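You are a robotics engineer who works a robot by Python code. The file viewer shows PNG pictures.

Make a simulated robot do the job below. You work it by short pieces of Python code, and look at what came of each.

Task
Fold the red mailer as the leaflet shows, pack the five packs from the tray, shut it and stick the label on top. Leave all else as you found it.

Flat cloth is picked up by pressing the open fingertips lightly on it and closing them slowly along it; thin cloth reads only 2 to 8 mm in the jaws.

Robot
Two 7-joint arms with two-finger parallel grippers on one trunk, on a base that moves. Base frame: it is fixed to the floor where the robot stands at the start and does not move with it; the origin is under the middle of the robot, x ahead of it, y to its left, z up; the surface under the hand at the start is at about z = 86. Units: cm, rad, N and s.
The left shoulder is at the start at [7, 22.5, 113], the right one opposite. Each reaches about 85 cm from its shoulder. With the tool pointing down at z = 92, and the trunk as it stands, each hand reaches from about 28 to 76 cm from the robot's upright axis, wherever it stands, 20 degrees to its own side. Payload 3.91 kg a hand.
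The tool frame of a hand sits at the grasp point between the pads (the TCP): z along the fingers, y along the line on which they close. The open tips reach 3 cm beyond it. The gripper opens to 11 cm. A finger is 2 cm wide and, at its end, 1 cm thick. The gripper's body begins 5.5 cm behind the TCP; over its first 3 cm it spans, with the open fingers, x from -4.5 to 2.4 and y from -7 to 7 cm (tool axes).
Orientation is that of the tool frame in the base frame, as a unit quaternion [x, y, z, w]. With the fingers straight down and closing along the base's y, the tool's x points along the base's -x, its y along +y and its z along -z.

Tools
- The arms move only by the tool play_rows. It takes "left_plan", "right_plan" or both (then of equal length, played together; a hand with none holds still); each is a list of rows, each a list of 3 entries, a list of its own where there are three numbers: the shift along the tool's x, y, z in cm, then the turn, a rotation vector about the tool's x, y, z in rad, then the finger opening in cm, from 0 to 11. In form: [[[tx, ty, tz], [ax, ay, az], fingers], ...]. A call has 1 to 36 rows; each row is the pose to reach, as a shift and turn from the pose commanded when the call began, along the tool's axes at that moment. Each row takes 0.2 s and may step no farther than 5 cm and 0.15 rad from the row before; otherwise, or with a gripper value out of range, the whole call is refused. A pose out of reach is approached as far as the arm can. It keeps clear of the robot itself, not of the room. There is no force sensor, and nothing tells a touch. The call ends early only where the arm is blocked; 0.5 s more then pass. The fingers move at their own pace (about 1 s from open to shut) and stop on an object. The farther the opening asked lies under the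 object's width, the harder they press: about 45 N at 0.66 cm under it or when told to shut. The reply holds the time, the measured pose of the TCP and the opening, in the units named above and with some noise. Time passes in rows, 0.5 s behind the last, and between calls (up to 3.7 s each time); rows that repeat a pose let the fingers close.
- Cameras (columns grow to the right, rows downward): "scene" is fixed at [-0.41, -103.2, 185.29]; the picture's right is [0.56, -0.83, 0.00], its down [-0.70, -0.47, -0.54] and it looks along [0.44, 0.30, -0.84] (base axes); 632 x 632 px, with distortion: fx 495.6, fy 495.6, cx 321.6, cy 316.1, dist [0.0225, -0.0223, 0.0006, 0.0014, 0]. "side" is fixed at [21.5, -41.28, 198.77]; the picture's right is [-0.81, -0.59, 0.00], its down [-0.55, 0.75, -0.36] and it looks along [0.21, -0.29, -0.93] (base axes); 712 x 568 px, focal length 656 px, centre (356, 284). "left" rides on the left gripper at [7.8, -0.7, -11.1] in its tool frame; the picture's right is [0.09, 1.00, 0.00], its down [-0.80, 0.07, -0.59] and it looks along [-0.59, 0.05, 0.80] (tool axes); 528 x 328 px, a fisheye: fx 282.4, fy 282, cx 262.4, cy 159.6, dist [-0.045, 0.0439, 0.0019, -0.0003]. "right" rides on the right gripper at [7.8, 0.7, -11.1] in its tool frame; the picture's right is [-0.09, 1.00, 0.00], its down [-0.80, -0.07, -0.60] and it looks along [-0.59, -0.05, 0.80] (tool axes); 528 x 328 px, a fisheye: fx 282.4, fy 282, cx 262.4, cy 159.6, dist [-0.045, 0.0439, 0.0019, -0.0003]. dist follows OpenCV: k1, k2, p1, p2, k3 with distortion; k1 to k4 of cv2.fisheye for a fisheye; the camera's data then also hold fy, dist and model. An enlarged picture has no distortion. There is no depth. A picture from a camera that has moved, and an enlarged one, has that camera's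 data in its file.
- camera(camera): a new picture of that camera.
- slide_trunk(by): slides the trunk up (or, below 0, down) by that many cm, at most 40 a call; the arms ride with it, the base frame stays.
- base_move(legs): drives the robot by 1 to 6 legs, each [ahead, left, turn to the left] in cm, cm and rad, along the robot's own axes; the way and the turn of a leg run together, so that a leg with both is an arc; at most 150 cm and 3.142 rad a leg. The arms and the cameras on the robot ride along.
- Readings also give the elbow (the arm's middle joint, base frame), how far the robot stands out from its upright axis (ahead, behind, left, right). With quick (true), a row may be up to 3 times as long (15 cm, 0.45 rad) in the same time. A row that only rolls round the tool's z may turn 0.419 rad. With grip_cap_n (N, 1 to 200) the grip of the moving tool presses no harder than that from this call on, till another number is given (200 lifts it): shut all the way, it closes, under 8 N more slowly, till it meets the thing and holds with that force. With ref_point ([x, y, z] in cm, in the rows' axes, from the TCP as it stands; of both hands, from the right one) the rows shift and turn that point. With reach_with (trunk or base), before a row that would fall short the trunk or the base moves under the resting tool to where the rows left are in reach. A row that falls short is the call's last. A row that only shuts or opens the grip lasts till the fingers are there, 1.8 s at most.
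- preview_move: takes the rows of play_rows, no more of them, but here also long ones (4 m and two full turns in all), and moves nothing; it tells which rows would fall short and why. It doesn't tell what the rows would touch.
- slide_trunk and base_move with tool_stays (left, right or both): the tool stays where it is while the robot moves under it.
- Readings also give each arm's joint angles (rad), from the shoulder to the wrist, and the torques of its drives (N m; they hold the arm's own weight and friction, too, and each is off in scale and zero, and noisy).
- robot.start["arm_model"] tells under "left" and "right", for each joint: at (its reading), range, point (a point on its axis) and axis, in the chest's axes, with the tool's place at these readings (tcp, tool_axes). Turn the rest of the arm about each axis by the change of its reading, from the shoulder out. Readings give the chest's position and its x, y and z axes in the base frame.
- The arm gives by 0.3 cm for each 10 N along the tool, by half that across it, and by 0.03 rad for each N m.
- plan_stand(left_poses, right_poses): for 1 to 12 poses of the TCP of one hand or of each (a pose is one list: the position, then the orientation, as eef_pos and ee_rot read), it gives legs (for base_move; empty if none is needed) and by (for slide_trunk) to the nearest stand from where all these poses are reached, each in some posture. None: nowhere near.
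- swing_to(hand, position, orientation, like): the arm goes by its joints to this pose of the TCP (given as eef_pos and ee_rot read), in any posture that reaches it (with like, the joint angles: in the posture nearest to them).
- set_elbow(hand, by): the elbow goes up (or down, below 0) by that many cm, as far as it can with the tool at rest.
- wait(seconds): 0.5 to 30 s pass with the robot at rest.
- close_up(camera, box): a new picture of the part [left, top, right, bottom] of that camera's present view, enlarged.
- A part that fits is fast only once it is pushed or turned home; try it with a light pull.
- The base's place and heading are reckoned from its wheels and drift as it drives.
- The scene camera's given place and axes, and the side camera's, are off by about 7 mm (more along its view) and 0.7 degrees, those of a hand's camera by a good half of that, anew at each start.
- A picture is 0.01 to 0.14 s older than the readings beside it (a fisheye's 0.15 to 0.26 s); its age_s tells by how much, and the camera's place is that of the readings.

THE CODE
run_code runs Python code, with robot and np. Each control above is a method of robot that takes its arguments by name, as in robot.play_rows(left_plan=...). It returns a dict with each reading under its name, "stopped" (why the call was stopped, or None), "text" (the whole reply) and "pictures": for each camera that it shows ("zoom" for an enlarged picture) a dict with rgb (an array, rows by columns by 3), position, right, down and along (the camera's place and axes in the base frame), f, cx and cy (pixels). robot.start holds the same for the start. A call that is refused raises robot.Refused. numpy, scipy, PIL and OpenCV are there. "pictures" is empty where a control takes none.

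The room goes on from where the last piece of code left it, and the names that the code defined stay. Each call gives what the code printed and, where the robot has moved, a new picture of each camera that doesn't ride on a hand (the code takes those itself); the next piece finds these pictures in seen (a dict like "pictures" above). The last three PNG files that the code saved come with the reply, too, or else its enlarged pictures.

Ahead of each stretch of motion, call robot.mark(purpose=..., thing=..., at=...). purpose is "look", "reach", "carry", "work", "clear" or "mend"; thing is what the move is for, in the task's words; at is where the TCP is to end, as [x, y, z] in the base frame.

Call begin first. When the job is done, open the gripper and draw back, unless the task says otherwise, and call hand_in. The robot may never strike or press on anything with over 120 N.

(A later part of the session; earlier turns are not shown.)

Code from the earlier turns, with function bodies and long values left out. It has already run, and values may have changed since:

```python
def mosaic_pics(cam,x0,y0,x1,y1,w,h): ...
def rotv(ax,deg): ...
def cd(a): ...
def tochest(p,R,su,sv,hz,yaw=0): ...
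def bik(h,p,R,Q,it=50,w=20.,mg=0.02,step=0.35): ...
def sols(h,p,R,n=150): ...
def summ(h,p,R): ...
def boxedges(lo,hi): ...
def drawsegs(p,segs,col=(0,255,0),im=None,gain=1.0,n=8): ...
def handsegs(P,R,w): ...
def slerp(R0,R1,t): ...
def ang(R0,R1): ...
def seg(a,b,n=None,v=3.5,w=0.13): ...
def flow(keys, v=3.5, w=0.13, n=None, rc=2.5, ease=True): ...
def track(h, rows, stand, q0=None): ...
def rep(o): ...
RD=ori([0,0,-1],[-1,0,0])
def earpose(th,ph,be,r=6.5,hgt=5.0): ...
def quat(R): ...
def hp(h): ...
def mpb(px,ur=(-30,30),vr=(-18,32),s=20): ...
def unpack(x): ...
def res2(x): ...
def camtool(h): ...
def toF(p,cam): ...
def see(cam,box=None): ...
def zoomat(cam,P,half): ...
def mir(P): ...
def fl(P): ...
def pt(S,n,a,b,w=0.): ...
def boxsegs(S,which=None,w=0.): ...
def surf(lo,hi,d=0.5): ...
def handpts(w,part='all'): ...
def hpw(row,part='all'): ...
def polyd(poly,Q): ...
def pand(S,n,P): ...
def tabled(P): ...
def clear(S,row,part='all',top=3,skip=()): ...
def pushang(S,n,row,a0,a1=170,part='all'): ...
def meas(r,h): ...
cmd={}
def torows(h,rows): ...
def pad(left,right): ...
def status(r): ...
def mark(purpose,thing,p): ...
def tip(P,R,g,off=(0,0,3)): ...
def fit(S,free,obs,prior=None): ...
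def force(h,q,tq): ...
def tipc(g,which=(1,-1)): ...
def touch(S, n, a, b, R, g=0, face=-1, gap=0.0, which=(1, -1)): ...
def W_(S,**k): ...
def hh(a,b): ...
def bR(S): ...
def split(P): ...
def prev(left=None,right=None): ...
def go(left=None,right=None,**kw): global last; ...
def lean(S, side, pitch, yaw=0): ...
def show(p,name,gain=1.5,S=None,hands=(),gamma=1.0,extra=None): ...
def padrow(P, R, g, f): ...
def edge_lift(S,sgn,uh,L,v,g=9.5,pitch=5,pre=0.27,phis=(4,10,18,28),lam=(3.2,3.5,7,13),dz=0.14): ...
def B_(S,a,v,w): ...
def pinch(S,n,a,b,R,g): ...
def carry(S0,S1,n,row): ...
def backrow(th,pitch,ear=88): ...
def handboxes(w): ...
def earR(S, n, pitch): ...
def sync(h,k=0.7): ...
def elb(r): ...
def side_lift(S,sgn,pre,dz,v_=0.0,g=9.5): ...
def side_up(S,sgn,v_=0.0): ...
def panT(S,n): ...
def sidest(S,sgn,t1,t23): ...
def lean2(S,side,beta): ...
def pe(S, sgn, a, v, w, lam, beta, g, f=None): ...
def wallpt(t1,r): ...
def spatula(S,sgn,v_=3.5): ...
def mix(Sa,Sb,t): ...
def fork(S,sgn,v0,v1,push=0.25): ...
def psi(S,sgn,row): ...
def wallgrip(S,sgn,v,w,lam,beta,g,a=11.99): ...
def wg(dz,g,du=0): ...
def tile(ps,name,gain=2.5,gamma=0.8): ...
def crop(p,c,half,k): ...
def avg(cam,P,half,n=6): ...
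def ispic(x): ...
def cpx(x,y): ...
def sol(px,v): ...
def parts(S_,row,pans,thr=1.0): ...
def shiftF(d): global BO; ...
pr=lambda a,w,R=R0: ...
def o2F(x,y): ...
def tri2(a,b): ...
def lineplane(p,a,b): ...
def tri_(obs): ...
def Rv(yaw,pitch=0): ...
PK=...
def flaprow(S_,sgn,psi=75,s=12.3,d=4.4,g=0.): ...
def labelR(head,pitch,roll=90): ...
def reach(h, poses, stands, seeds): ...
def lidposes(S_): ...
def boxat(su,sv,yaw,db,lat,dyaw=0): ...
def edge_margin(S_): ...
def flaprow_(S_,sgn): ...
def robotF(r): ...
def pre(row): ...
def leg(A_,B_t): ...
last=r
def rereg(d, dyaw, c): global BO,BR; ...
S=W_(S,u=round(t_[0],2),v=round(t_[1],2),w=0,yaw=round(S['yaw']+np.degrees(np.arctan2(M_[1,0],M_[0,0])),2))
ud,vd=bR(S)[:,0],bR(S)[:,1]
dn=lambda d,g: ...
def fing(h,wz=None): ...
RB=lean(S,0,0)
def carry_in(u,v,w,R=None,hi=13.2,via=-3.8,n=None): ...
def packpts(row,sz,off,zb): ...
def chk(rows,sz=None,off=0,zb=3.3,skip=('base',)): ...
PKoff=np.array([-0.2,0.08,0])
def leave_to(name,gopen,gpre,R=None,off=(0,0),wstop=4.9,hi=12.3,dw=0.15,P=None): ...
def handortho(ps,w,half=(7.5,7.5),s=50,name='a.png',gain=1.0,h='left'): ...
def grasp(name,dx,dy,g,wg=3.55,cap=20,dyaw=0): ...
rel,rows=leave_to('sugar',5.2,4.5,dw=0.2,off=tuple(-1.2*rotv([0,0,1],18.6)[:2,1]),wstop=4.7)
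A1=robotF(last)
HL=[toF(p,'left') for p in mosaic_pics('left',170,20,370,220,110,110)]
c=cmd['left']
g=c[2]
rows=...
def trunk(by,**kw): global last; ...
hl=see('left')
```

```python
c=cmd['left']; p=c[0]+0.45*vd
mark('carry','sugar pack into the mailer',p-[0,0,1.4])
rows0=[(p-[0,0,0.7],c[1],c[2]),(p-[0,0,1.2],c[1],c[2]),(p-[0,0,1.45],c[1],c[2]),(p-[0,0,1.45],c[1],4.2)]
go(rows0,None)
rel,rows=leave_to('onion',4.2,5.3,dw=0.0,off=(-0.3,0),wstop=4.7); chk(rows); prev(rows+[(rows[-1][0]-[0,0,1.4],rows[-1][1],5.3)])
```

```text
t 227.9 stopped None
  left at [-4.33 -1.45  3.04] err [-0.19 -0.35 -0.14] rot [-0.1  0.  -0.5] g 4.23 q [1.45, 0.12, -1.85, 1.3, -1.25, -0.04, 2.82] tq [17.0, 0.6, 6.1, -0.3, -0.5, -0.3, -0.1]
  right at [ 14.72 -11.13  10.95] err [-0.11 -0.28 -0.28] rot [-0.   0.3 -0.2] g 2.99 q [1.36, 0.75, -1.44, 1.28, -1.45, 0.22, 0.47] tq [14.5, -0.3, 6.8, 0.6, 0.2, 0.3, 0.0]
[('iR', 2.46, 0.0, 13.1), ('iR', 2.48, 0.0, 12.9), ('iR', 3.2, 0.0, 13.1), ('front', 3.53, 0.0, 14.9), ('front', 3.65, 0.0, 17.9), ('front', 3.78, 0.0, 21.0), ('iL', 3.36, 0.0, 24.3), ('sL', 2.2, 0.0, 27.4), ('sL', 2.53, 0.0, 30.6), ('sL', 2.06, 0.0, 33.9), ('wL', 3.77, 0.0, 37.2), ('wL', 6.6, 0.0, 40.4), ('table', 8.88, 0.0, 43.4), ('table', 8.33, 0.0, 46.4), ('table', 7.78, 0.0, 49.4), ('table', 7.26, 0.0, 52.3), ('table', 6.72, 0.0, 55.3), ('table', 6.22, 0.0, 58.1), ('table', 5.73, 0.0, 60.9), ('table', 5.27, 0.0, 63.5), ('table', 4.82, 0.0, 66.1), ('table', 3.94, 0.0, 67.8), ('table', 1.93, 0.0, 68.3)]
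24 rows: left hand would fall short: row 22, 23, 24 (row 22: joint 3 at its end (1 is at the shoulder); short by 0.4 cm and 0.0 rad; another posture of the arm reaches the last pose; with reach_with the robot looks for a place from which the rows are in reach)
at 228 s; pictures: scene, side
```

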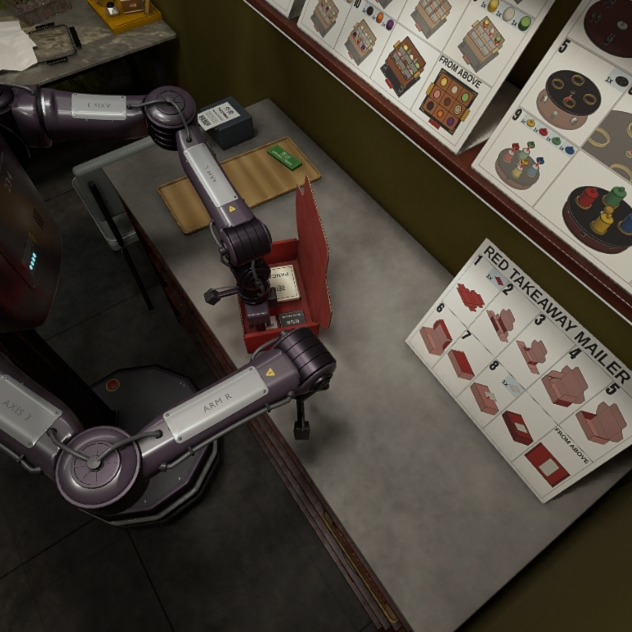

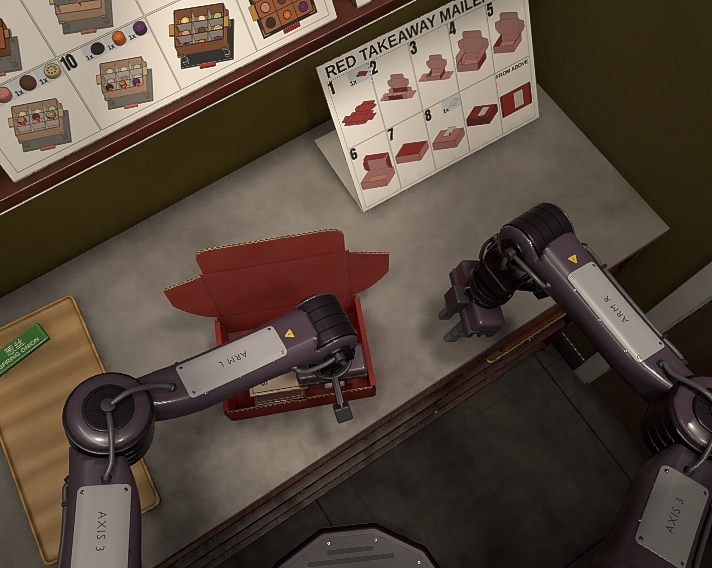

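```python
for du_,tl,pt_ in ((-1.5,0,0),(-1.5,6,0),(-1.5,-6,0),(-1,0,2),(-1.5,6,2),(-1.5,10,2),(-1.5,-6,2)):
    R_=rotv([0,0,1],-4.5)@rotv([1,0,0],pt_)@rotv([0,1,0],-tl)@rotv([0,0,1],-90)@RD
    P_=np.array([*PK['onion'][0],0])+PKoff+du_*rotv([0,0,1],-4.5)[:,0]-(R_@[0,0,3.])*[1,1,0]
    rel,rows=leave_to('onion',4.2,5.3,dw=0.0,R=R_,P=P_,wstop=4.7); print(du_,tl,pt_,end=' '); prev(rows+[(rows[-1][0]-[0,0,1.5],rows[-1][1],5.3)])
```

```text
-1.5 0 0 24 rows: left hand would fall short: row 23, 24 (row 23: joint 3 at its end (1 is at the shoulder); short by 2.1 cm and 0.0 rad; another posture of the arm reaches the last pose; with reach_with the robot looks for a place from which the rows are in reach)
-1.5 6 0 24 rows: every row is in reach
-1.5 -6 0 24 rows: left hand would fall short: row 22, 23, 24 (row 22: joint 3 at its end (1 is at the shoulder); short by 1.5 cm and 0.035 rad; another posture of the arm reaches the last pose; with reach_with the robot looks for a place from which the rows are in reach)
-1 0 2 24 rows: every row is in reach
-1.5 6 2 24 rows: every row is in reach
-1.5 10 2 24 rows: every row is in reach
-1.5 -6 2 24 rows: left hand would fall short: row 23, 24 (row 23: joint 3 at its end (1 is at the shoulder); short by 2.1 cm and 0.0 rad; another posture of the arm reaches the last pose; with reach_with the robot looks for a place from which the rows are in reach)
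at 228 s; pictures: scene, side
```

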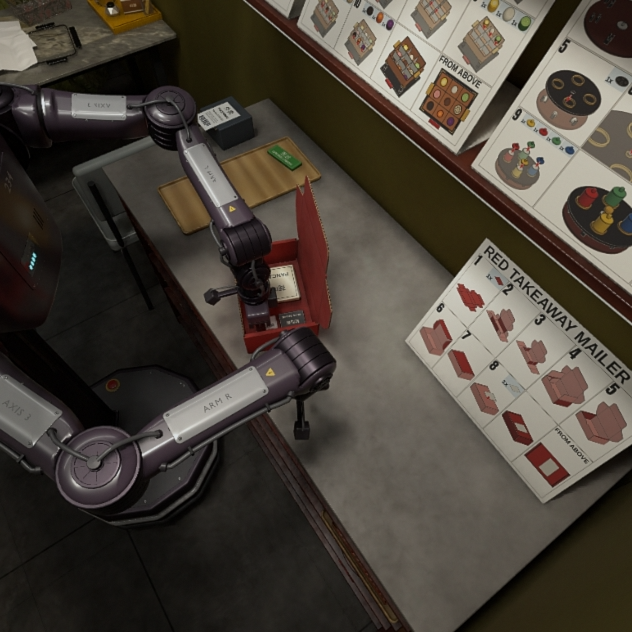

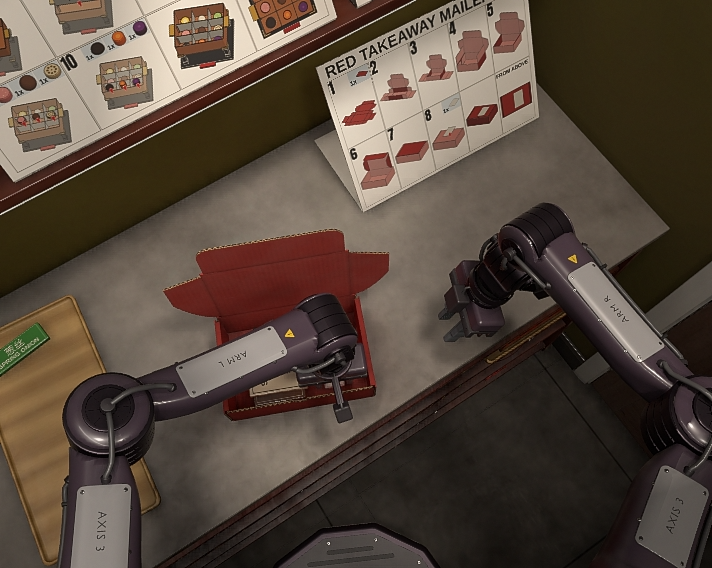

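```python
RO=rotv([0,0,1],-4.5)@rotv([1,0,0],1.5)@rotv([0,1,0],-6)@rotv([0,0,1],-90)@RD
P_=np.array([*PK['onion'][0],0])+PKoff-0.8*rotv([0,0,1],-4.5)[:,0]-(RO@[0,0,3.])*[1,1,0]
rel,rows=leave_to('onion',4.2,5.3,dw=0.0,R=RO,P=P_,wstop=4.7); prev(rows+[(rows[-1][0]-[0,0,1.5],rows[-1][1],5.3)])
mark('reach','spring onion pack',rows[-1][0]); go(rows,None); print(elb(last))
HL=[toF(p,'left') for p in mosaic_pics('left',170,0,370,220,110,110)]; px2F=handortho(HL,0.9,half=(6,7),s=65,gain=1.3)
```

```text
24 rows: every row is in reach
t 233.6 stopped None
  left at [-39.86  43.26   4.36] err [ 0.05 -0.18 -0.34] rot [-0.   0.1 -0.4] g 5.31 q [1.45, 0.64, -2.4, 0.36, -0.9, 0.84, 0.71] tq [19.2, 0.9, 1.1, -6.2, 0.3, 0.1, -0.0]
  right at [ 14.68 -10.95  11.13] err [-0.15 -0.09 -0.1 ] rot [-0.3 -0.  -0.2] g 2.99 q [1.37, 0.75, -1.43, 1.29, -1.46, 0.21, 0.48] tq [14.6, 0.3, 7.0, 0.8, 0.1, 0.3, 0.0]
{'left': [-45.6, 12.4, 37.8], 'right': [14.2, -42.3, 38.1]}
at 234 s; pictures: scene, side, a.png
```

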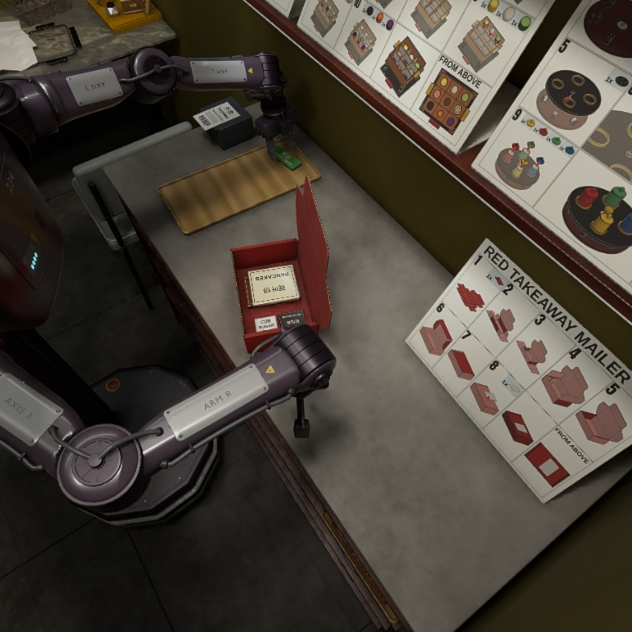

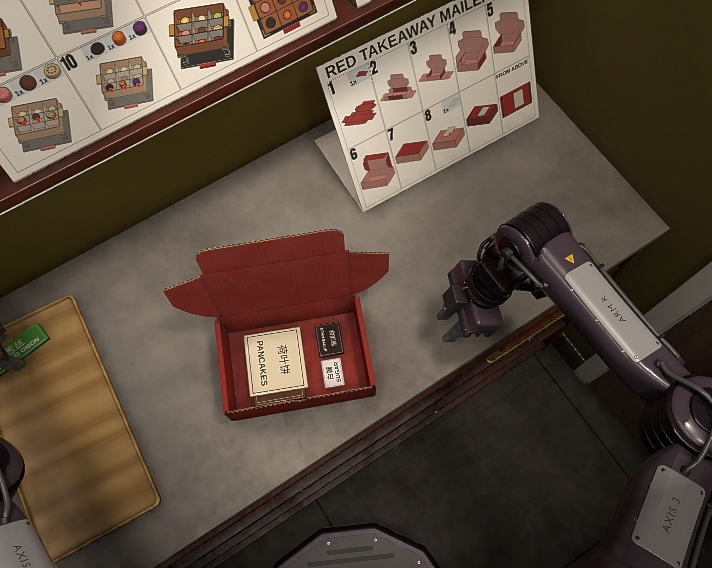

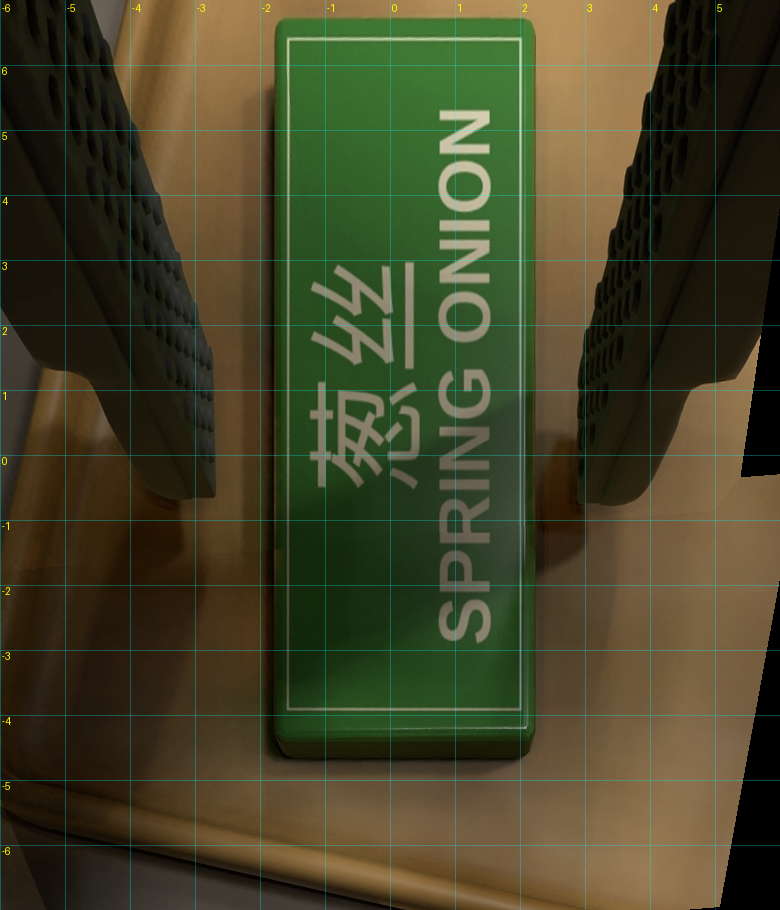

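```python
grasp('spring onion pack',0.1,0.0,5.3,wg=3.5)
hl=see('left'); show(hl,'a.png',1.0)
```

```text
t 234.6 stopped None
  left at [-39.93  43.28   3.56] err [-0.   -0.06 -0.27] rot [-0.1  0.  -0.3] g 5.31 q [1.43, 0.64, -2.4, 0.35, -0.88, 0.85, 0.72] tq [19.7, 1.3, 1.6, -5.9, 0.3, -0.1, -0.0]
  right at [ 14.7  -10.92  11.12] err [-0.13 -0.07 -0.11] rot [-0.4  0.  -0.1] g 2.99 q [1.37, 0.75, -1.43, 1.29, -1.46, 0.21, 0.48] tq [14.8, 0.4, 7.2, 0.9, 0.1, 0.3, 0.0]
t 236.1 stopped None
  left at [-39.95  43.32   3.6 ] err [-0.03 -0.02 -0.23] rot [-0.1  0.  -0.4] g 3.87 q [1.42, 0.63, -2.4, 0.34, -0.88, 0.85, 0.72] tq [19.0, 1.1, 0.7, -6.1, 0.3, 0.0, -0.0]
  right at [ 14.7  -10.93  11.12] err [-0.13 -0.08 -0.11] rot [-0.4  0.  -0.2] g 2.99 q [1.37, 0.75, -1.43, 1.29, -1.46, 0.21, 0.48] tq [14.5, 0.0, 7.1, 0.8, 0.1, 0.3, 0.0]
at 236 s; pictures: scene, side, a.png
```

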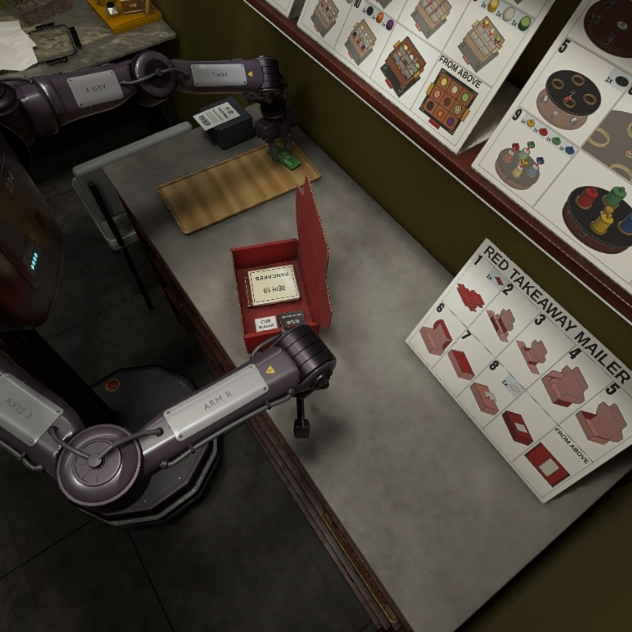

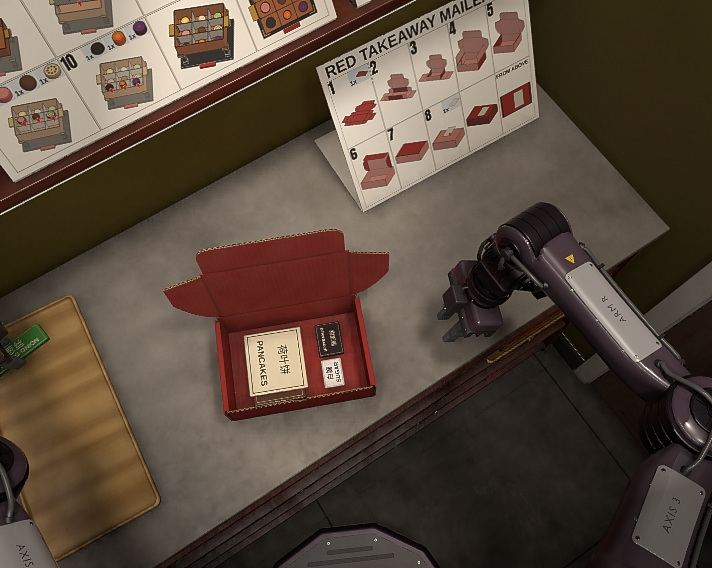

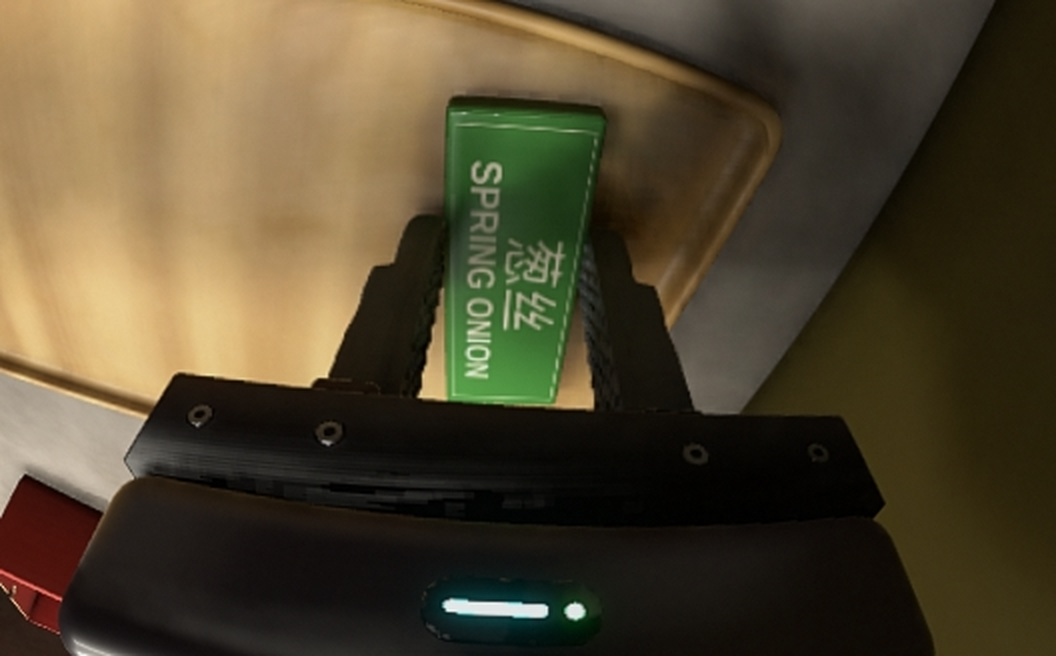

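```python
Rq=rotv([0,0,1],S['yaw']+94.5)@RO
rows=carry_in(-3.8,-0.7,5.9,R=Rq,via=-3.0); chk(rows,(3.9,11,1.0),1.3,3.5); prev(rows)
mark('carry','spring onion pack into the mailer',rows[-1][0]); go(rows,None)
hl=see('left'); show(hl,'a.png',1.0)
```

```text
[('table', 3.34, 27.1, 69.4), ('table', 4.74, 25.4, 68.0), ('table', 5.32, 22.9, 65.1), ('table', 5.89, 20.4, 62.3), ('table', 6.51, 17.7, 59.2), ('table', 7.14, 15.1, 56.1), ('table', 7.8, 12.5, 52.9), ('table', 8.45, 10.1, 49.8), ('table', 9.12, 8.1, 46.6), ('table', 9.8, 6.8, 43.4), ('wL', 8.95, 6.1, 40.2), ('wL', 6.03, 4.1, 36.8), ('sL', 3.68, 2.8, 33.4), ('sL', 2.95, 2.1, 30.3), ('sL', 3.37, 2.2, 27.2), ('iL', 5.05, 3.0, 24.4), ('lid', 6.44, 2.4, 22.3), ('lid', 6.13, 2.1, 21.9), ('table', 4.02, 1.8, 21.9), ('table', 3.37, 1.8, 21.9), ('table', 3.02, 1.7, 22.0)]
21 rows: every row is in reach
t 240.4 stopped None
  left at [-9.69  6.55  5.73] err [ 0.01 -0.4  -0.17] rot [-0.1 -0.2 -0.3] g 3.87 q [1.57, 0.38, -1.91, 1.54, -1.21, -0.11, 2.79] tq [16.9, -0.5, 7.3, -0.4, 0.1, -0.2, 0.0]
  right at [ 14.59 -11.01  11.04] err [-0.24 -0.16 -0.19] rot [-0.2  0.  -0.2] g 2.99 q [1.36, 0.75, -1.43, 1.29, -1.45, 0.21, 0.48] tq [14.4, 0.2, 6.9, 0.7, 0.1, 0.3, 0.0]
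at 240 s; pictures: scene, side, a.png
```

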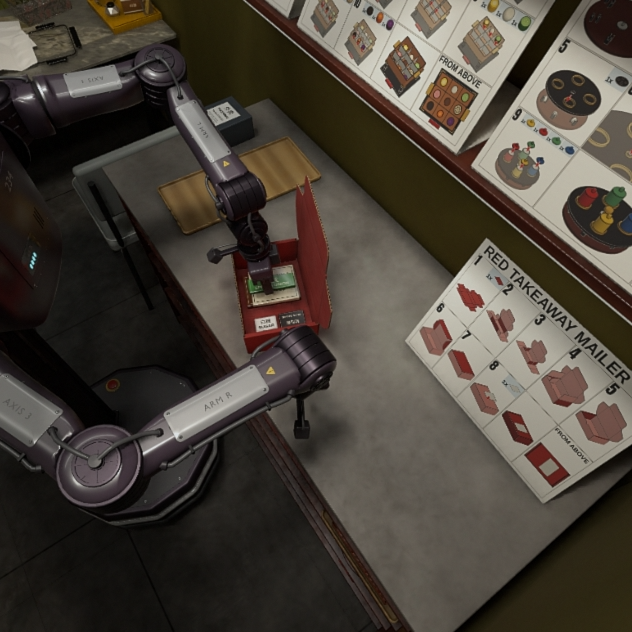

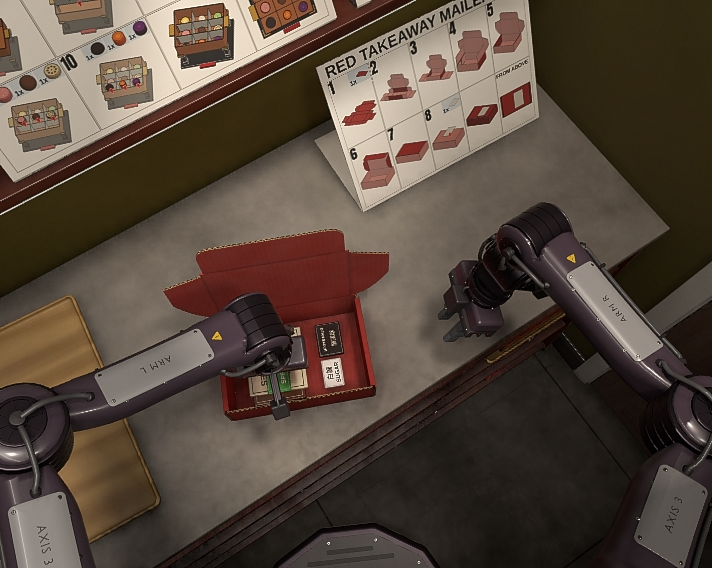

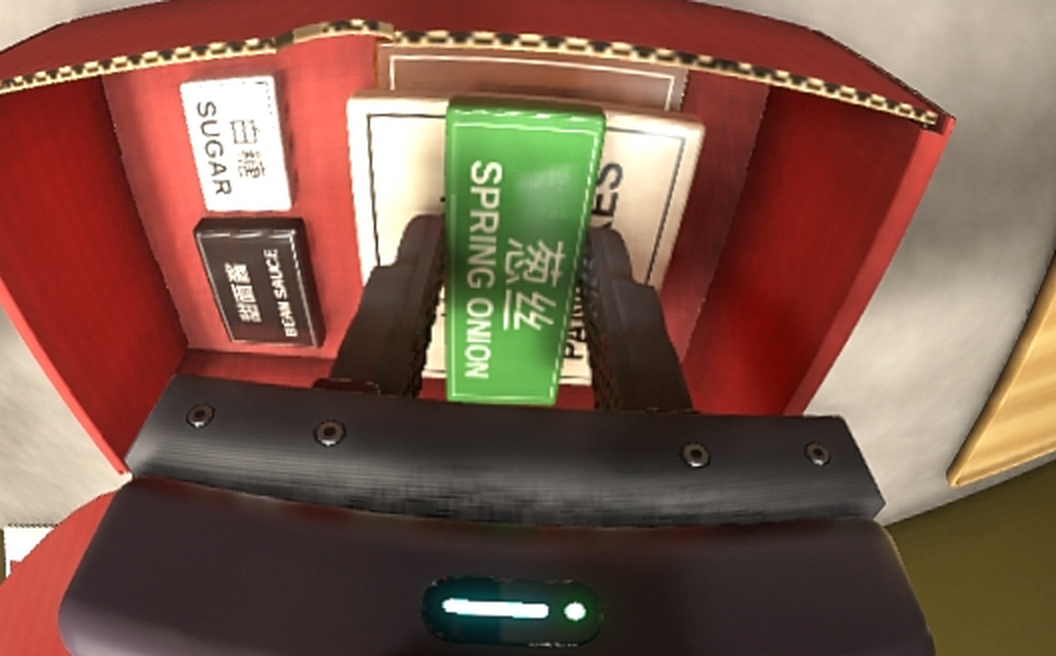

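```python
c=cmd['left']; p=c[0]-[0,0,0.08]
mark('clear','spring onion pack',p+[0,0,14])
go([(p,c[1],c[2]),(p,c[1],4.8)],None)
trunk(14)
Z1=zoomat('side',pt(S,'base',0,3,8),105); show(Z1,'b.png',1.4,S=S)
Z2=zoomat('scene',pt(S,'base',0,3,10),95); show(Z2,'c.png',1.8,S=S)
```

```text
t 242.6 stopped None
  left at [-9.87  6.77  5.5 ] err [-0.17 -0.18 -0.32] rot [-0.2 -0.1 -0.5] g 4.78 q [1.56, 0.38, -1.91, 1.53, -1.21, -0.1, 2.78] tq [18.4, 0.2, 7.9, 0.1, 0.1, -0.2, -0.0]
  right at [ 14.6  -10.99  11.04] err [-0.23 -0.13 -0.19] rot [-0.3  0.2 -0.2] g 2.99 q [1.36, 0.75, -1.44, 1.28, -1.45, 0.21, 0.48] tq [14.7, 0.0, 7.0, 0.9, 0.1, 0.3, 0.0]
t 245.0 None chest [9.51, -23.09, 142.86]
  left at [-9.86  6.75 19.43] err [-0.16 -0.2  -0.24] rot [-0.2 -0.1 -0.5] g 4.78 q [1.57, 0.38, -1.92, 1.54, -1.2, -0.1, 2.78] tq [19.1, 0.3, 8.5, -0.2, -0.0, -0.1, 0.0]
  right at [ 14.7  -10.86  24.89] err [-0.13 -0.01 -0.19] rot [-0.3  0.1 -0.3] g 2.99 q [1.37, 0.75, -1.45, 1.29, -1.44, 0.22, 0.48] tq [14.8, 0.5, 7.2, 1.0, 0.0, 0.3, 0.1]
at 245 s; pictures: scene, side, b.png, c.png
```

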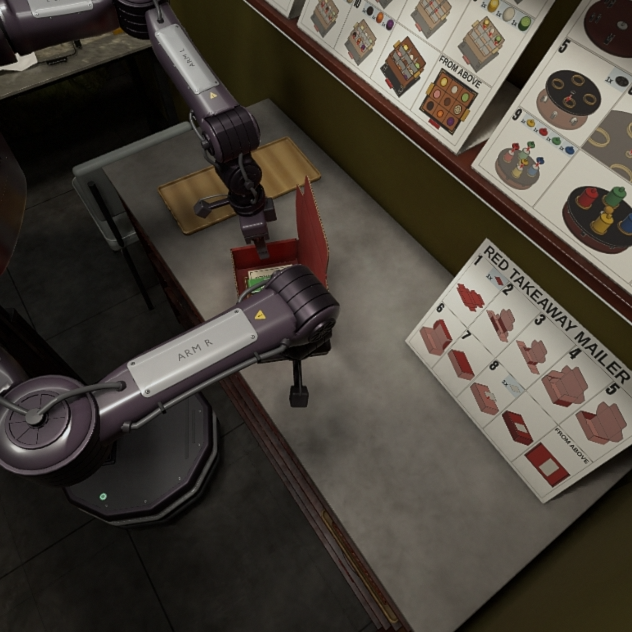

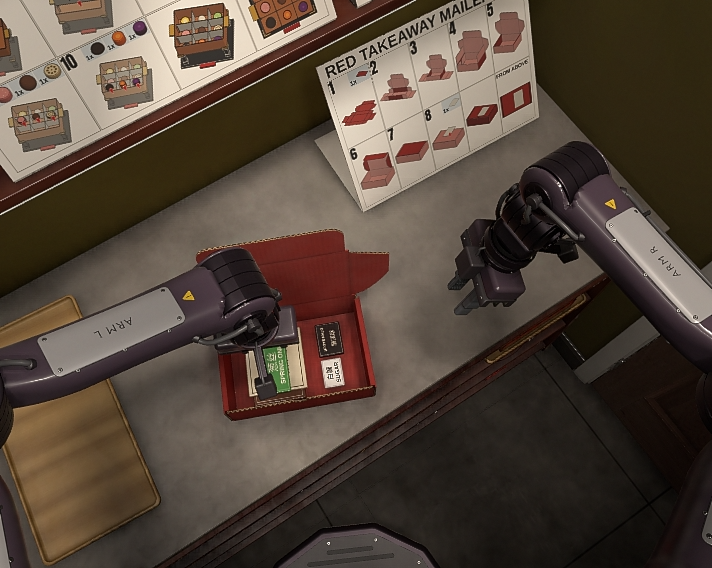

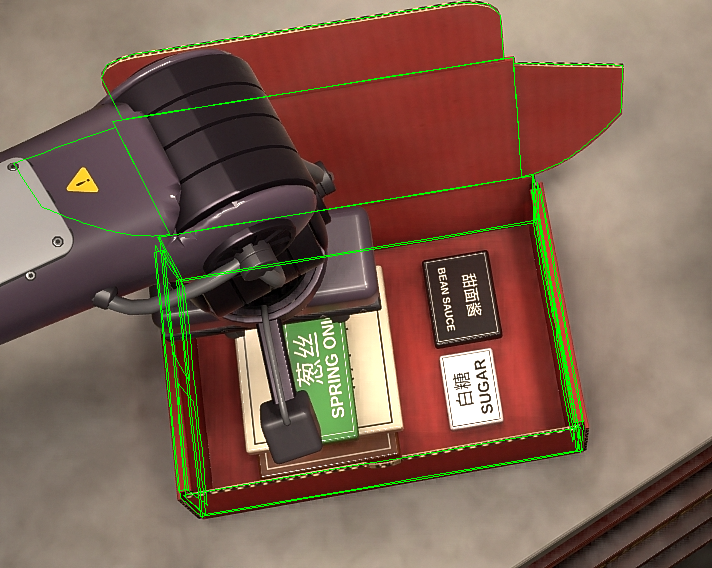

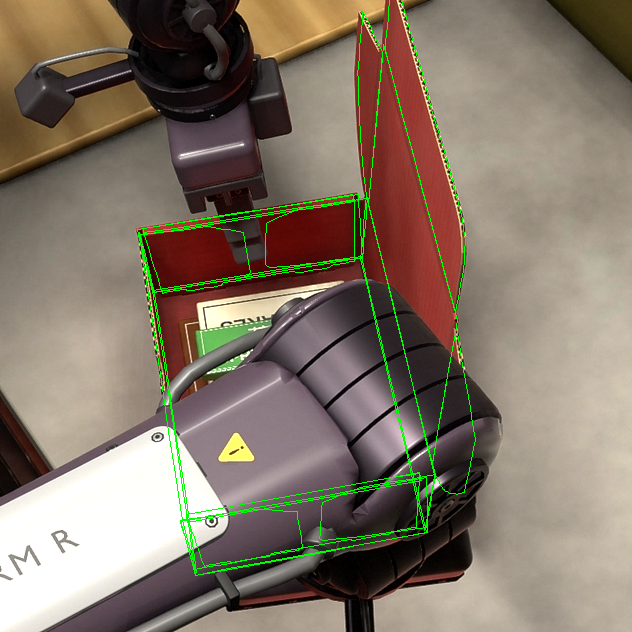

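```python
def prevlong(L_,R_):
    kw={}
    if L_: kw['left_plan']=torows('left',L_)
    if R_: kw['right_plan']=torows('right',R_)
    try: print(robot.preview_move(**kw)['text'])
    except robot.Refused as e_: print('refused',e_)
S['lid']=0
SEQ=[(0,0),(15,0),(30,0),(45,0),(60,0),(75,0),(90,0),(99,3),(99,12),(98,24),(97,36),(96,48),(95,58)]
def flapplan(psi,s=12.3,d=4.4):
    out={}
    for h,sgn,n in (('left',-1,'fL'),('right',1,'fR')):
        g0=flaprow(W_(S,**{n:0}),sgn,psi,s,d,3.5); pre_=(g0[0]-g0[1][:,2]*5.2,g0[1],3.5)
        mid=(B_(S,sgn*(19 if sgn<0 else 22),2.5,25.5),slerp(cmd[h][1],g0[1],0.7),3.5)
        out[h]=[mid,pre_,g0]+[flaprow(W_(S,lid=ld,**{n:th}),sgn,psi,s,d) for th,ld in SEQ[1:]]
    return out
for psi in (50,60,70,80):
    o=flapplan(psi); print(psi,end=' '); prevlong(o['left'],o['right'])
    for h in o:
        tr=track(h,o[h],(A1[0],A1[1],143,A1[2]),last[h+'_joint angles']); print('   ',h,[round(float(t_[2]),2) if t_[1]<0.1 else -round(float(t_[1]),1) for t_ in tr])
    print('   hh',[hh(a_,b_) for a_,b_ in zip(o['left'],o['right'])][6:])
```

```text
50 left hand would fall short: row 13, 14, 15 (row 13: joint 3, 7 at its end (1 is at the shoulder); short by 0.5 cm and 0.035 rad; another posture of the arm reaches the last pose; with reach_with the robot looks for a place from which the rows are in reach)
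right hand would fall short: row 14, 15 (row 14: joint 3, 7 at its end (1 is at the shoulder); short by 1.3 cm and 0.087 rad; another posture of the arm reaches the last pose; with reach_with the robot looks for a place from which the rows are in reach)
    left [0.6, 0.42, 0.49, 0.73, 0.79, 0.83, 0.82, 0.72, 0.53, 0.44, 0.7, 0.36, 0.03, 0.03, 0.03]
    right [0.14, 0.31, 0.33, 0.49, 0.58, 0.66, 0.69, 0.64, 0.52, 0.52, 0.83, 0.51, 0.02, -1.5, 0.02]
   hh [18.5, 14.4, 10.9, 5.7, 5.7, 6.3, 6.9, 7.4, 8.0]
60 left hand would fall short: row 14 (row 14: joint 3, 5 at its end (1 is at the shoulder); short by 0.6 cm and 0.052 rad; another posture of the arm reaches the last pose; with reach_with the robot looks for a place from which the rows are in reach)
right hand would fall short: row 15 (row 15: joint 3, 7 at its end (1 is at the shoulder); short by 2.3 cm and 0.192 rad; another posture of the arm reaches the last pose; with reach_with the robot looks for a place from which the rows are in reach)
    left [0.48, 0.43, 0.46, 0.62, 0.65, 0.66, 0.62, 0.52, 0.36, 0.29, 0.44, 0.64, 0.12, 0.02, 0.03]
    right [0.12, 0.24, 0.34, 0.35, 0.45, 0.5, 0.5, 0.43, 0.32, 0.27, 0.46, 0.72, 0.27, 0.03, 0.02]
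   hh [17.5, 13.9, 10.9, 6.6, 6.6, 7.0, 7.5, 8.0, 8.5]
70 left hand would fall short: row 15 (row 15: joint 3, 5 at its end (1 is at the shoulder); short by 0.5 cm and 0.035 rad; another posture of the arm reaches the last pose; with reach_with the robot looks for a place from which the rows are in reach)
right hand would fall short: row 15 (row 15: joint 3, 7 at its end (1 is at the shoulder); short by 1.3 cm and 0.087 rad; another posture of the arm reaches the last pose; with reach_with the robot looks for a place from which the rows are in reach)
    left [0.41, 0.41, 0.43, 0.5, 0.48, 0.47, 0.44, 0.37, 0.29, 0.26, 0.3, 0.43, 0.46, 0.02, 0.02]
    right [0.1, 0.22, 0.36, 0.32, 0.36, 0.37, 0.36, 0.32, 0.27, 0.24, 0.34, 0.4, 0.5, 0.09, 0.05]
   hh [16.5, 13.4, 10.9, 7.5, 7.5, 7.9, 8.2, 8.6, 9.0]
80 every row is in reach
    left [0.34, 0.34, 0.35, 0.41, 0.38, 0.37, 0.35, 0.31, 0.26, 0.26, 0.27, 0.29, 0.56, 0.28, 0.03]
    right [0.05, 0.18, 0.24, 0.29, 0.3, 0.33, 0.31, 0.29, 0.25, 0.25, 0.31, 0.31, 0.47, 0.37, 0.04]
   hh [15.4, 12.8, 10.9, 8.4, 8.4, 8.6, 8.9, 9.2, 9.5]
at 245 s; pictures: scene, side
```

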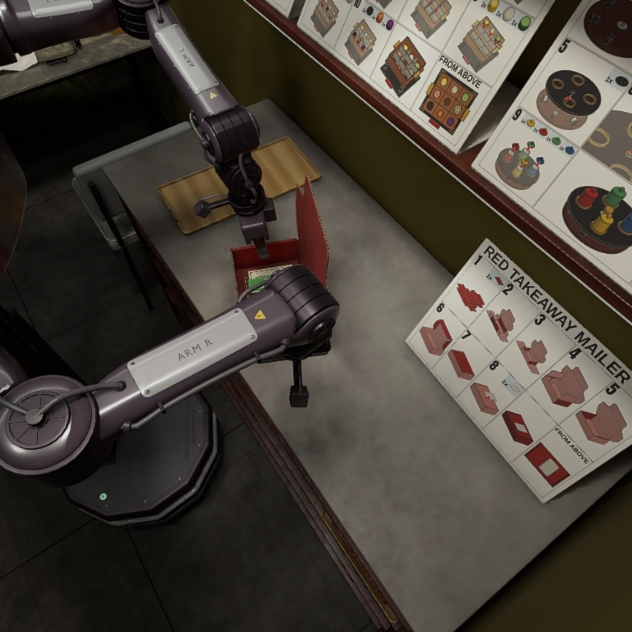

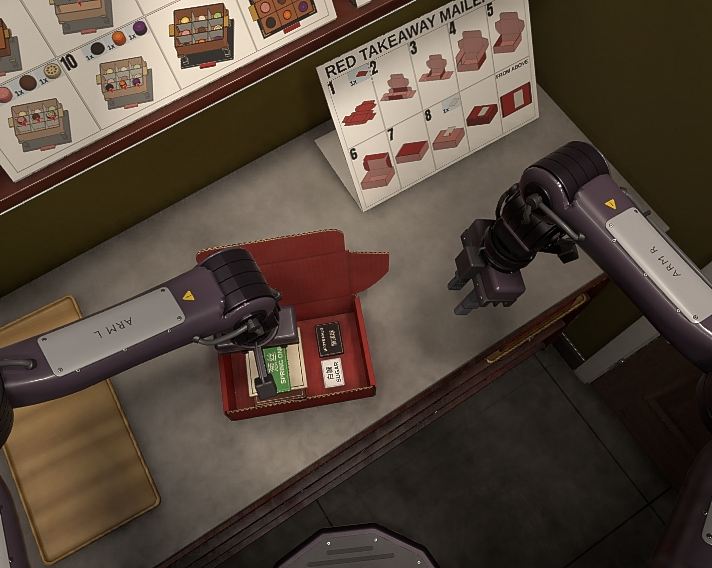

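```python
ST=(A1[0],A1[1],143,A1[2])
def fams(h,row,n=400,st=None):
    st=st or ST
    Q,mg,pts=sols(h,*tochest(row[0],row[1],*st),n=n); 
    if not len(Q): print('  none'); return
    Mr=rotv([0,0,1],st[3])@np.array([[0,-1,0],[1,0,0],[0,0,1.]]); E=pts[:,3]@Mr.T+[st[0],st[1],st[2]-86.5]
    from scipy.cluster.hierarchy import fcluster,linkage
    cl=fcluster(linkage(Q,'single'),0.5,'distance') if len(Q)>1 else np.array([1])
    for c_ in np.unique(cl):
        k=np.where(cl==c_)[0]; i=k[0]; o=k[np.argsort(E[k,2])]
        print('  n',len(k),'best',np.round(Q[i],2),round(mg[i],2),'elbow',np.round(E[i],0),'| low',np.round(Q[o[0]],1),round(E[o[0],2]),'| high',np.round(Q[o[-1]],1),round(E[o[-1],2]))
for ld in (0,24,40,50,58):
    print('flap lid',ld); fams('left',flaprow(W_(S,lid=ld,fL=97),-1,75))
for p_ in (40,55,70,80):
    print('tuck pitch',p_); fams('left',(B_(S,0,-10,12),lean(S,0,p_)))
print('put'); fams('left',(B_(S,2,-7,9.3),labelR(90+S['yaw'],80,90))); fams('left',(B_(S,2,-7,9.3),labelR(90+S['yaw'],80,-90)))
print('pick'); fams('left',(np.array([-61.5,31.3,7.2]),labelR(76.6,86,90))); fams('left',(np.array([-61.5,31.3,7.2]),labelR(76.6,86,-90)))
```

```text
flap lid 0
  n 61 best [ 1.58  0.45 -1.96  1.35 -1.14 -0.06  2.67] 0.33 elbow [-40.  11.  56.] | low [ 1.2  0.5 -1.3  1.2 -1.4 -0.5  2.4] 47 | high [ 1.9  0.2 -2.5  1.4 -0.7  0.2  3. ] 64
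  n 96 best [ 0.38 -0.   -0.2   1.5  -0.01 -1.73  0.39] 0.28 elbow [-41.  -8.  29.] | low [ 0.4 -0.  -0.2  1.5 -0.1 -1.7  0.4] 29 | high [ 0.6  0.1 -0.6  1.2  1.4 -1.9 -0.7] 33
flap lid 24
  n 166 best [ 0.35  0.58 -0.65  1.82 -0.76 -1.22  1.69] 0.7 elbow [-55.   1.  33.] | low [ 0.   0.  -0.4  1.8  0.8 -1.2 -0.2] 27 | high [ 1.7  0.5 -2.3  1.8 -0.8 -0.6  3. ] 59
flap lid 40
  n 189 best [-0.04  0.45 -0.73  1.87  0.64 -0.9   0.44] 0.64 elbow [-58.  -9.  29.] | low [-0.2  0.1 -0.4  1.9  0.6 -0.8  0. ] 27 | high [ 1.6  0.4 -2.5  1.9 -0.5 -1.1  3. ] 56
flap lid 50
  n 172 best [-0.13  0.4  -0.74  1.8   0.74 -0.58  0.39] 0.72 elbow [-59. -12.  28.] | low [-0.3  0.1 -0.5  1.8  0.6 -0.5  0.1] 27 | high [ 1.4  0.5 -2.5  1.8  0.4 -1.3  2.1] 50
flap lid 58
  n 159 best [-0.21  0.33 -0.7   1.7   0.74 -0.3   0.37] 0.72 elbow [-59. -15.  28.] | low [-0.3  0.2 -0.5  1.7  0.6 -0.2  0.2] 28 | high [ 1.1  0.4 -2.5  1.6  1.3 -1.2  1.4] 42
tuck pitch 40
  n 37 best [ 1.53 -0.03 -2.38  1.79 -1.02 -0.86 -2.77] 0.18 elbow [-28.   4.  54.] | low [ 1.4  0.1 -2.2  1.8 -1.1 -1.  -3. ] 50 | high [ 1.7 -0.2 -2.5  1.8 -0.9 -0.7 -2.6] 57
  n 184 best [ 0.47  0.5  -1.52  1.83  0.76 -1.28  0.84] 0.69 elbow [-51.   0.  32.] | low [-0.1  0.1 -0.9  1.8  1.  -0.9 -0.1] 27 | high [ 1.2  0.3 -2.   1.8 -1.  -1.2  3. ] 45
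tuck pitch 55
  n 159 best [-0.23  0.11 -0.87  1.75  0.95 -0.5  -0.03] 0.51 elbow [-55. -20.  27.] | low [-0.1  0.2 -1.   1.7  1.  -0.6  0.1] 27 | high [ 1.2  0.3 -2.2  1.8 -0.3 -1.5  2.5] 45
  n 16 best [ 1.42 -0.24 -2.51  1.68 -1.35 -1.06 -2.32] 0.06 elbow [-25.  -1.  51.] | low [ 1.4 -0.2 -2.5  1.7 -1.3 -1.1 -2.3] 51 | high [ 1.4 -0.3 -2.5  1.7 -1.3 -1.  -2.3] 51
  n 21 best [ 1.23  0.08 -2.21  1.69 -1.28 -1.35 -2.77] 0.19 elbow [-32.   4.  46.] | low [ 1.2  0.2 -2.2  1.7 -1.1 -1.4 -3. ] 45 | high [ 1.3  0.  -2.2  1.7 -1.3 -1.3 -2.7] 46
tuck pitch 70
  n 19 best [ 1.04  0.11 -2.15  1.57 -1.25 -1.75 -2.84] 0.16 elbow [-34.   3.  40.] | low [ 1.   0.1 -2.1  1.5 -1.4 -1.8 -2.7] 39 | high [ 1.1  0.1 -2.2  1.6 -1.1 -1.7 -3. ] 42
  n 137 best [-0.27  0.11 -0.88  1.64  0.94 -0.13  0.07] 0.51 elbow [-55. -21.  27.] | low [-0.1  0.2 -1.1  1.6  1.1 -0.3  0.2] 27 | high [-0.6 -0.4 -0.3  1.7  0.3  0.1 -0.4] 33
  n 19 best [ 1.22  0.11 -2.42  1.71 -0.33 -1.68  2.77] 0.15 elbow [-33.   5.  45.] | low [ 1.2  0.1 -2.3  1.7 -0.6 -1.7  3. ] 44 | high [ 1.3  0.1 -2.5  1.7  0.1 -1.7  2.5] 46
tuck pitch 80
  n 29 best [ 1.01  0.07 -2.24  1.49 -1.1  -1.91 -2.9 ] 0.1 elbow [-34.   2.  40.] | low [ 0.9  0.1 -2.1  1.4 -1.3 -2.  -2.7] 38 | high [ 1.   0.1 -2.3  1.5 -1.  -1.9 -3. ] 40
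  n 150 best [-0.26  0.09 -0.89  1.52  0.96  0.1   0.15] 0.49 elbow [-55. -21.  27.] | low [-0.1  0.2 -1.1  1.5  1.2 -0.1  0.3] 27 | high [-0.6 -0.4 -0.3  1.6  0.2  0.4 -0.4] 32
  n 34 best [ 1.17  0.02 -2.49  1.6  -0.41 -1.82  2.92] 0.08 elbow [-31.   3.  43.] | low [ 1.2  0.  -2.5  1.6 -0.5 -1.8  3. ] 43 | high [ 1.2 -0.  -2.5  1.6 -0.2 -1.8  2.8] 44
put
  n 155 best [-0.09  0.04 -0.97  1.28  1.03  0.06 -1.28] 0.44 elbow [-50. -19.  26.] | low [-0.   0.1 -1.1  1.3  1.1 -0.  -1.2] 26 | high [-0.4 -0.4 -0.3  1.4  0.3  0.4 -1.9] 30
  n 51 best [ 1.   -0.12 -2.36  1.22 -1.23 -1.72  2.03] 0.21 elbow [-30.  -2.  40.] | low [ 1.  -0.2 -2.3  1.1 -1.4 -1.7  2.2] 39 | high [ 1.1 -0.1 -2.5  1.4 -0.3 -1.7  1.3] 43
  n 72 best [ 1.   -0.13 -2.35  1.21 -1.25 -1.72 -1.09] 0.21 elbow [-30.  -2.  39.] | low [ 1.  -0.2 -2.3  1.1 -1.4 -1.7 -0.9] 39 | high [ 1.1 -0.1 -2.5  1.4 -0.3 -1.7 -1.9] 43
  n 120 best [-0.08  0.04 -0.98  1.27  1.03  0.06  1.87] 0.43 elbow [-50. -19.  26.] | low [-0.   0.1 -1.   1.3  1.1  0.   1.9] 26 | high [-0.4 -0.4 -0.3  1.4  0.3  0.4  1.2] 30
pick
  n 28 best [ 2.9   2.33  2.48  0.82  1.07  0.12 -0.08] 0.07 elbow [-68.  -6.  35.] | low [ 2.9  2.3  2.5  0.8  1.   0.2 -0.1] 35 | high [ 2.9  2.3  2.3  0.8  1.1  0.  -0. ] 36
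  n 16 best [ 0.48  0.29  2.53  0.67 -1.3  -0.78 -2.72] 0.04 elbow [-49.  -2.  31.] | low [ 0.5  0.3  2.5  0.7 -1.3 -0.8 -2.7] 31 | high [ 0.5  0.3  2.5  0.7 -1.3 -0.8 -2.7] 31
  n 174 best [-0.38  0.38  0.45  1.07  0.13  0.57 -1.  ] 0.77 elbow [-64. -16.  30.] | low [-0.   0.2  1.3  0.9 -0.9  0.3 -1.9] 27 | high [ 0.5  0.9 -2.5  0.7  1.3 -1.   0.6] 38
  n 110 best [ 0.13  0.93 -1.65  0.68  1.28 -0.47 -2.82] 0.18 elbow [-65.  -0.  37.] | low [-0.   0.9 -1.2  0.7  1.2 -0.2 -3. ] 36 | high [ 0.5  0.9 -2.5  0.7  1.3 -1.  -2.5] 38
  n 143 best [-0.38  0.38  0.46  1.07  0.12  0.57  2.13] 0.77 elbow [-64. -16.  30.] | low [-0.   0.2  1.3  0.9 -0.9  0.3  1.2] 27 | high [-0.3  0.8 -0.5  0.9  1.   0.2  3. ] 35
at 245 s; pictures: none, as the robot has not moved
```

```python
PSI=80
o=flapplan(PSI)
pl={}
for h in o:
    mid,pre_,g0=o[h][:3]
    pl[h]=[cmd[h],mid,(pre_[0]+[0,0,0.5],pre_[1],3.5),g0]
Lr=flow(pl['left'],n=16,rc=2.5); Rr=flow(pl['right'],n=16,rc=2.5)
for a_,b_ in zip(Lr,Rr): print(clear(S,a_,top=2),clear(S,b_,top=2),hh(a_,b_))
prev(Lr,Rr)
```

```text
[('tuck', 6.74), ('lid', 7.37)] [('fR', 9.74), ('lid', 14.43)] 22.1
[('tuck', 6.38), ('lid', 7.29)] [('fR', 8.79), ('lid', 13.38)] 22.4
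[('tuck', 6.02), ('lid', 7.27)] [('fR', 7.69), ('lid', 12.14)] 22.6
[('tuck', 5.69), ('fL', 6.75)] [('fR', 6.68), ('lid', 11.02)] 23.2
[('tuck', 5.4), ('fL', 6.25)] [('fR', 5.52), ('lid', 9.75)] 24.0
[('tuck', 5.42), ('fL', 5.79)] [('fR', 4.4), ('lid', 8.54)] 25.1
[('fL', 5.4), ('tuck', 5.85)] [('fR', 3.4), ('lid', 7.42)] 26.5
[('fL', 5.15), ('tuck', 6.65)] [('fR', 2.62), ('lid', 6.42)] 28.0
[('fL', 5.19), ('tuck', 7.68)] [('fR', 2.19), ('lid', 5.52)] 29.1
[('fL', 4.64), ('tuck', 7.72)] [('fR', 1.9), ('lid', 4.77)] 29.1
[('fL', 3.1), ('tuck', 6.34)] [('fR', 1.61), ('tuck', 4.01)] 27.9
[('fL', 2.11), ('tuck', 5.15)] [('fR', 1.49), ('tuck', 3.2)] 26.9
[('fL', 1.84), ('tuck', 4.38)] [('fR', 1.6), ('tuck', 2.54)] 26.2
[('fL', 1.54), ('tuck', 3.32)] [('fR', 1.62), ('tuck', 1.85)] 25.6
[('fL', 1.61), ('tuck', 1.99)] [('tuck', 1.61), ('fR', 1.63)] 24.9
[('tuck', 1.45), ('fL', 1.63)] [('tuck', 1.45), ('fR', 1.63)] 24.3
16 rows: every row is in reach
at 245 s; pictures: scene, side
```

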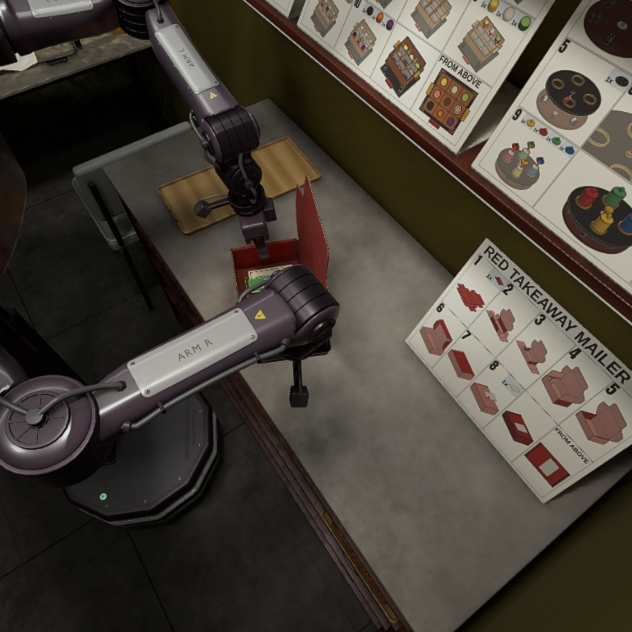

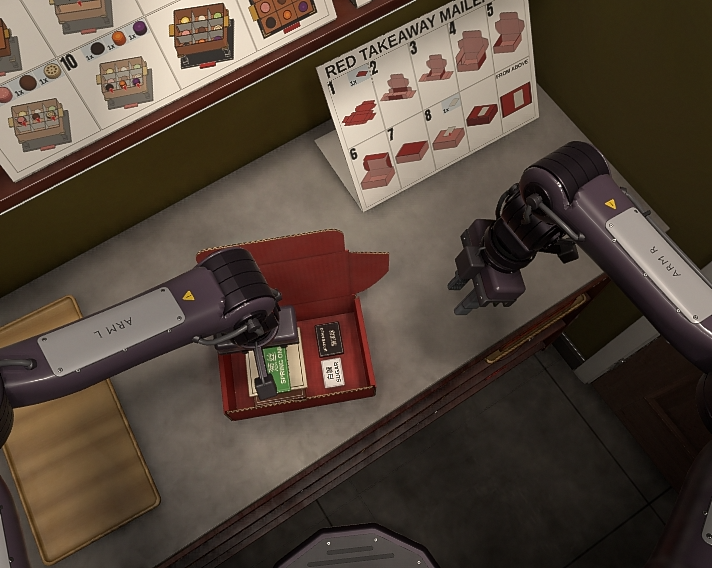

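```python
sz=see('side',[0,130,120,226]); show(sz,'a.png',2.0,gamma=0.8)
sc2=see('scene',[400,110,500,210]); show(sc2,'b.png',2.0,gamma=0.8)
print(sz['position'],sc2['position'])
for nm,row in (('pre',(o['left'][1][0]+[0,0,0.5],o['left'][1][1])),('grasp',o['left'][2])):
    tr=track('left',[o['left'][0],(row[0],row[1],0)],ST,last['left_joint angles']); Mr=rotv([0,0,1],ST[3])@np.array([[0,-1,0],[1,0,0],[0,0,1.]])
    print(nm,np.round(row[0],1),np.round(tr[-1][3][3:]@Mr.T+[ST[0],ST[1],56.5],1).tolist())
```

```text
[-19.80904169 -22.58519449 112.84148547] [ 44.6153703  -37.02193011  98.91697319]
pre [-13.1  23.4  25. ] [[-37.6, 10.0, 60.0], [-14.3, 23.2, 50.1], [-14.7, 26.9, 43.6], [-14.2, 25.9, 38.2]]
grasp [-12.7  22.5  19.4] [[-36.6, 9.8, 56.0], [-13.8, 22.9, 44.8], [-14.3, 25.9, 38.0], [-13.8, 24.9, 32.6]]
at 245 s; pictures: a.png, b.png
```

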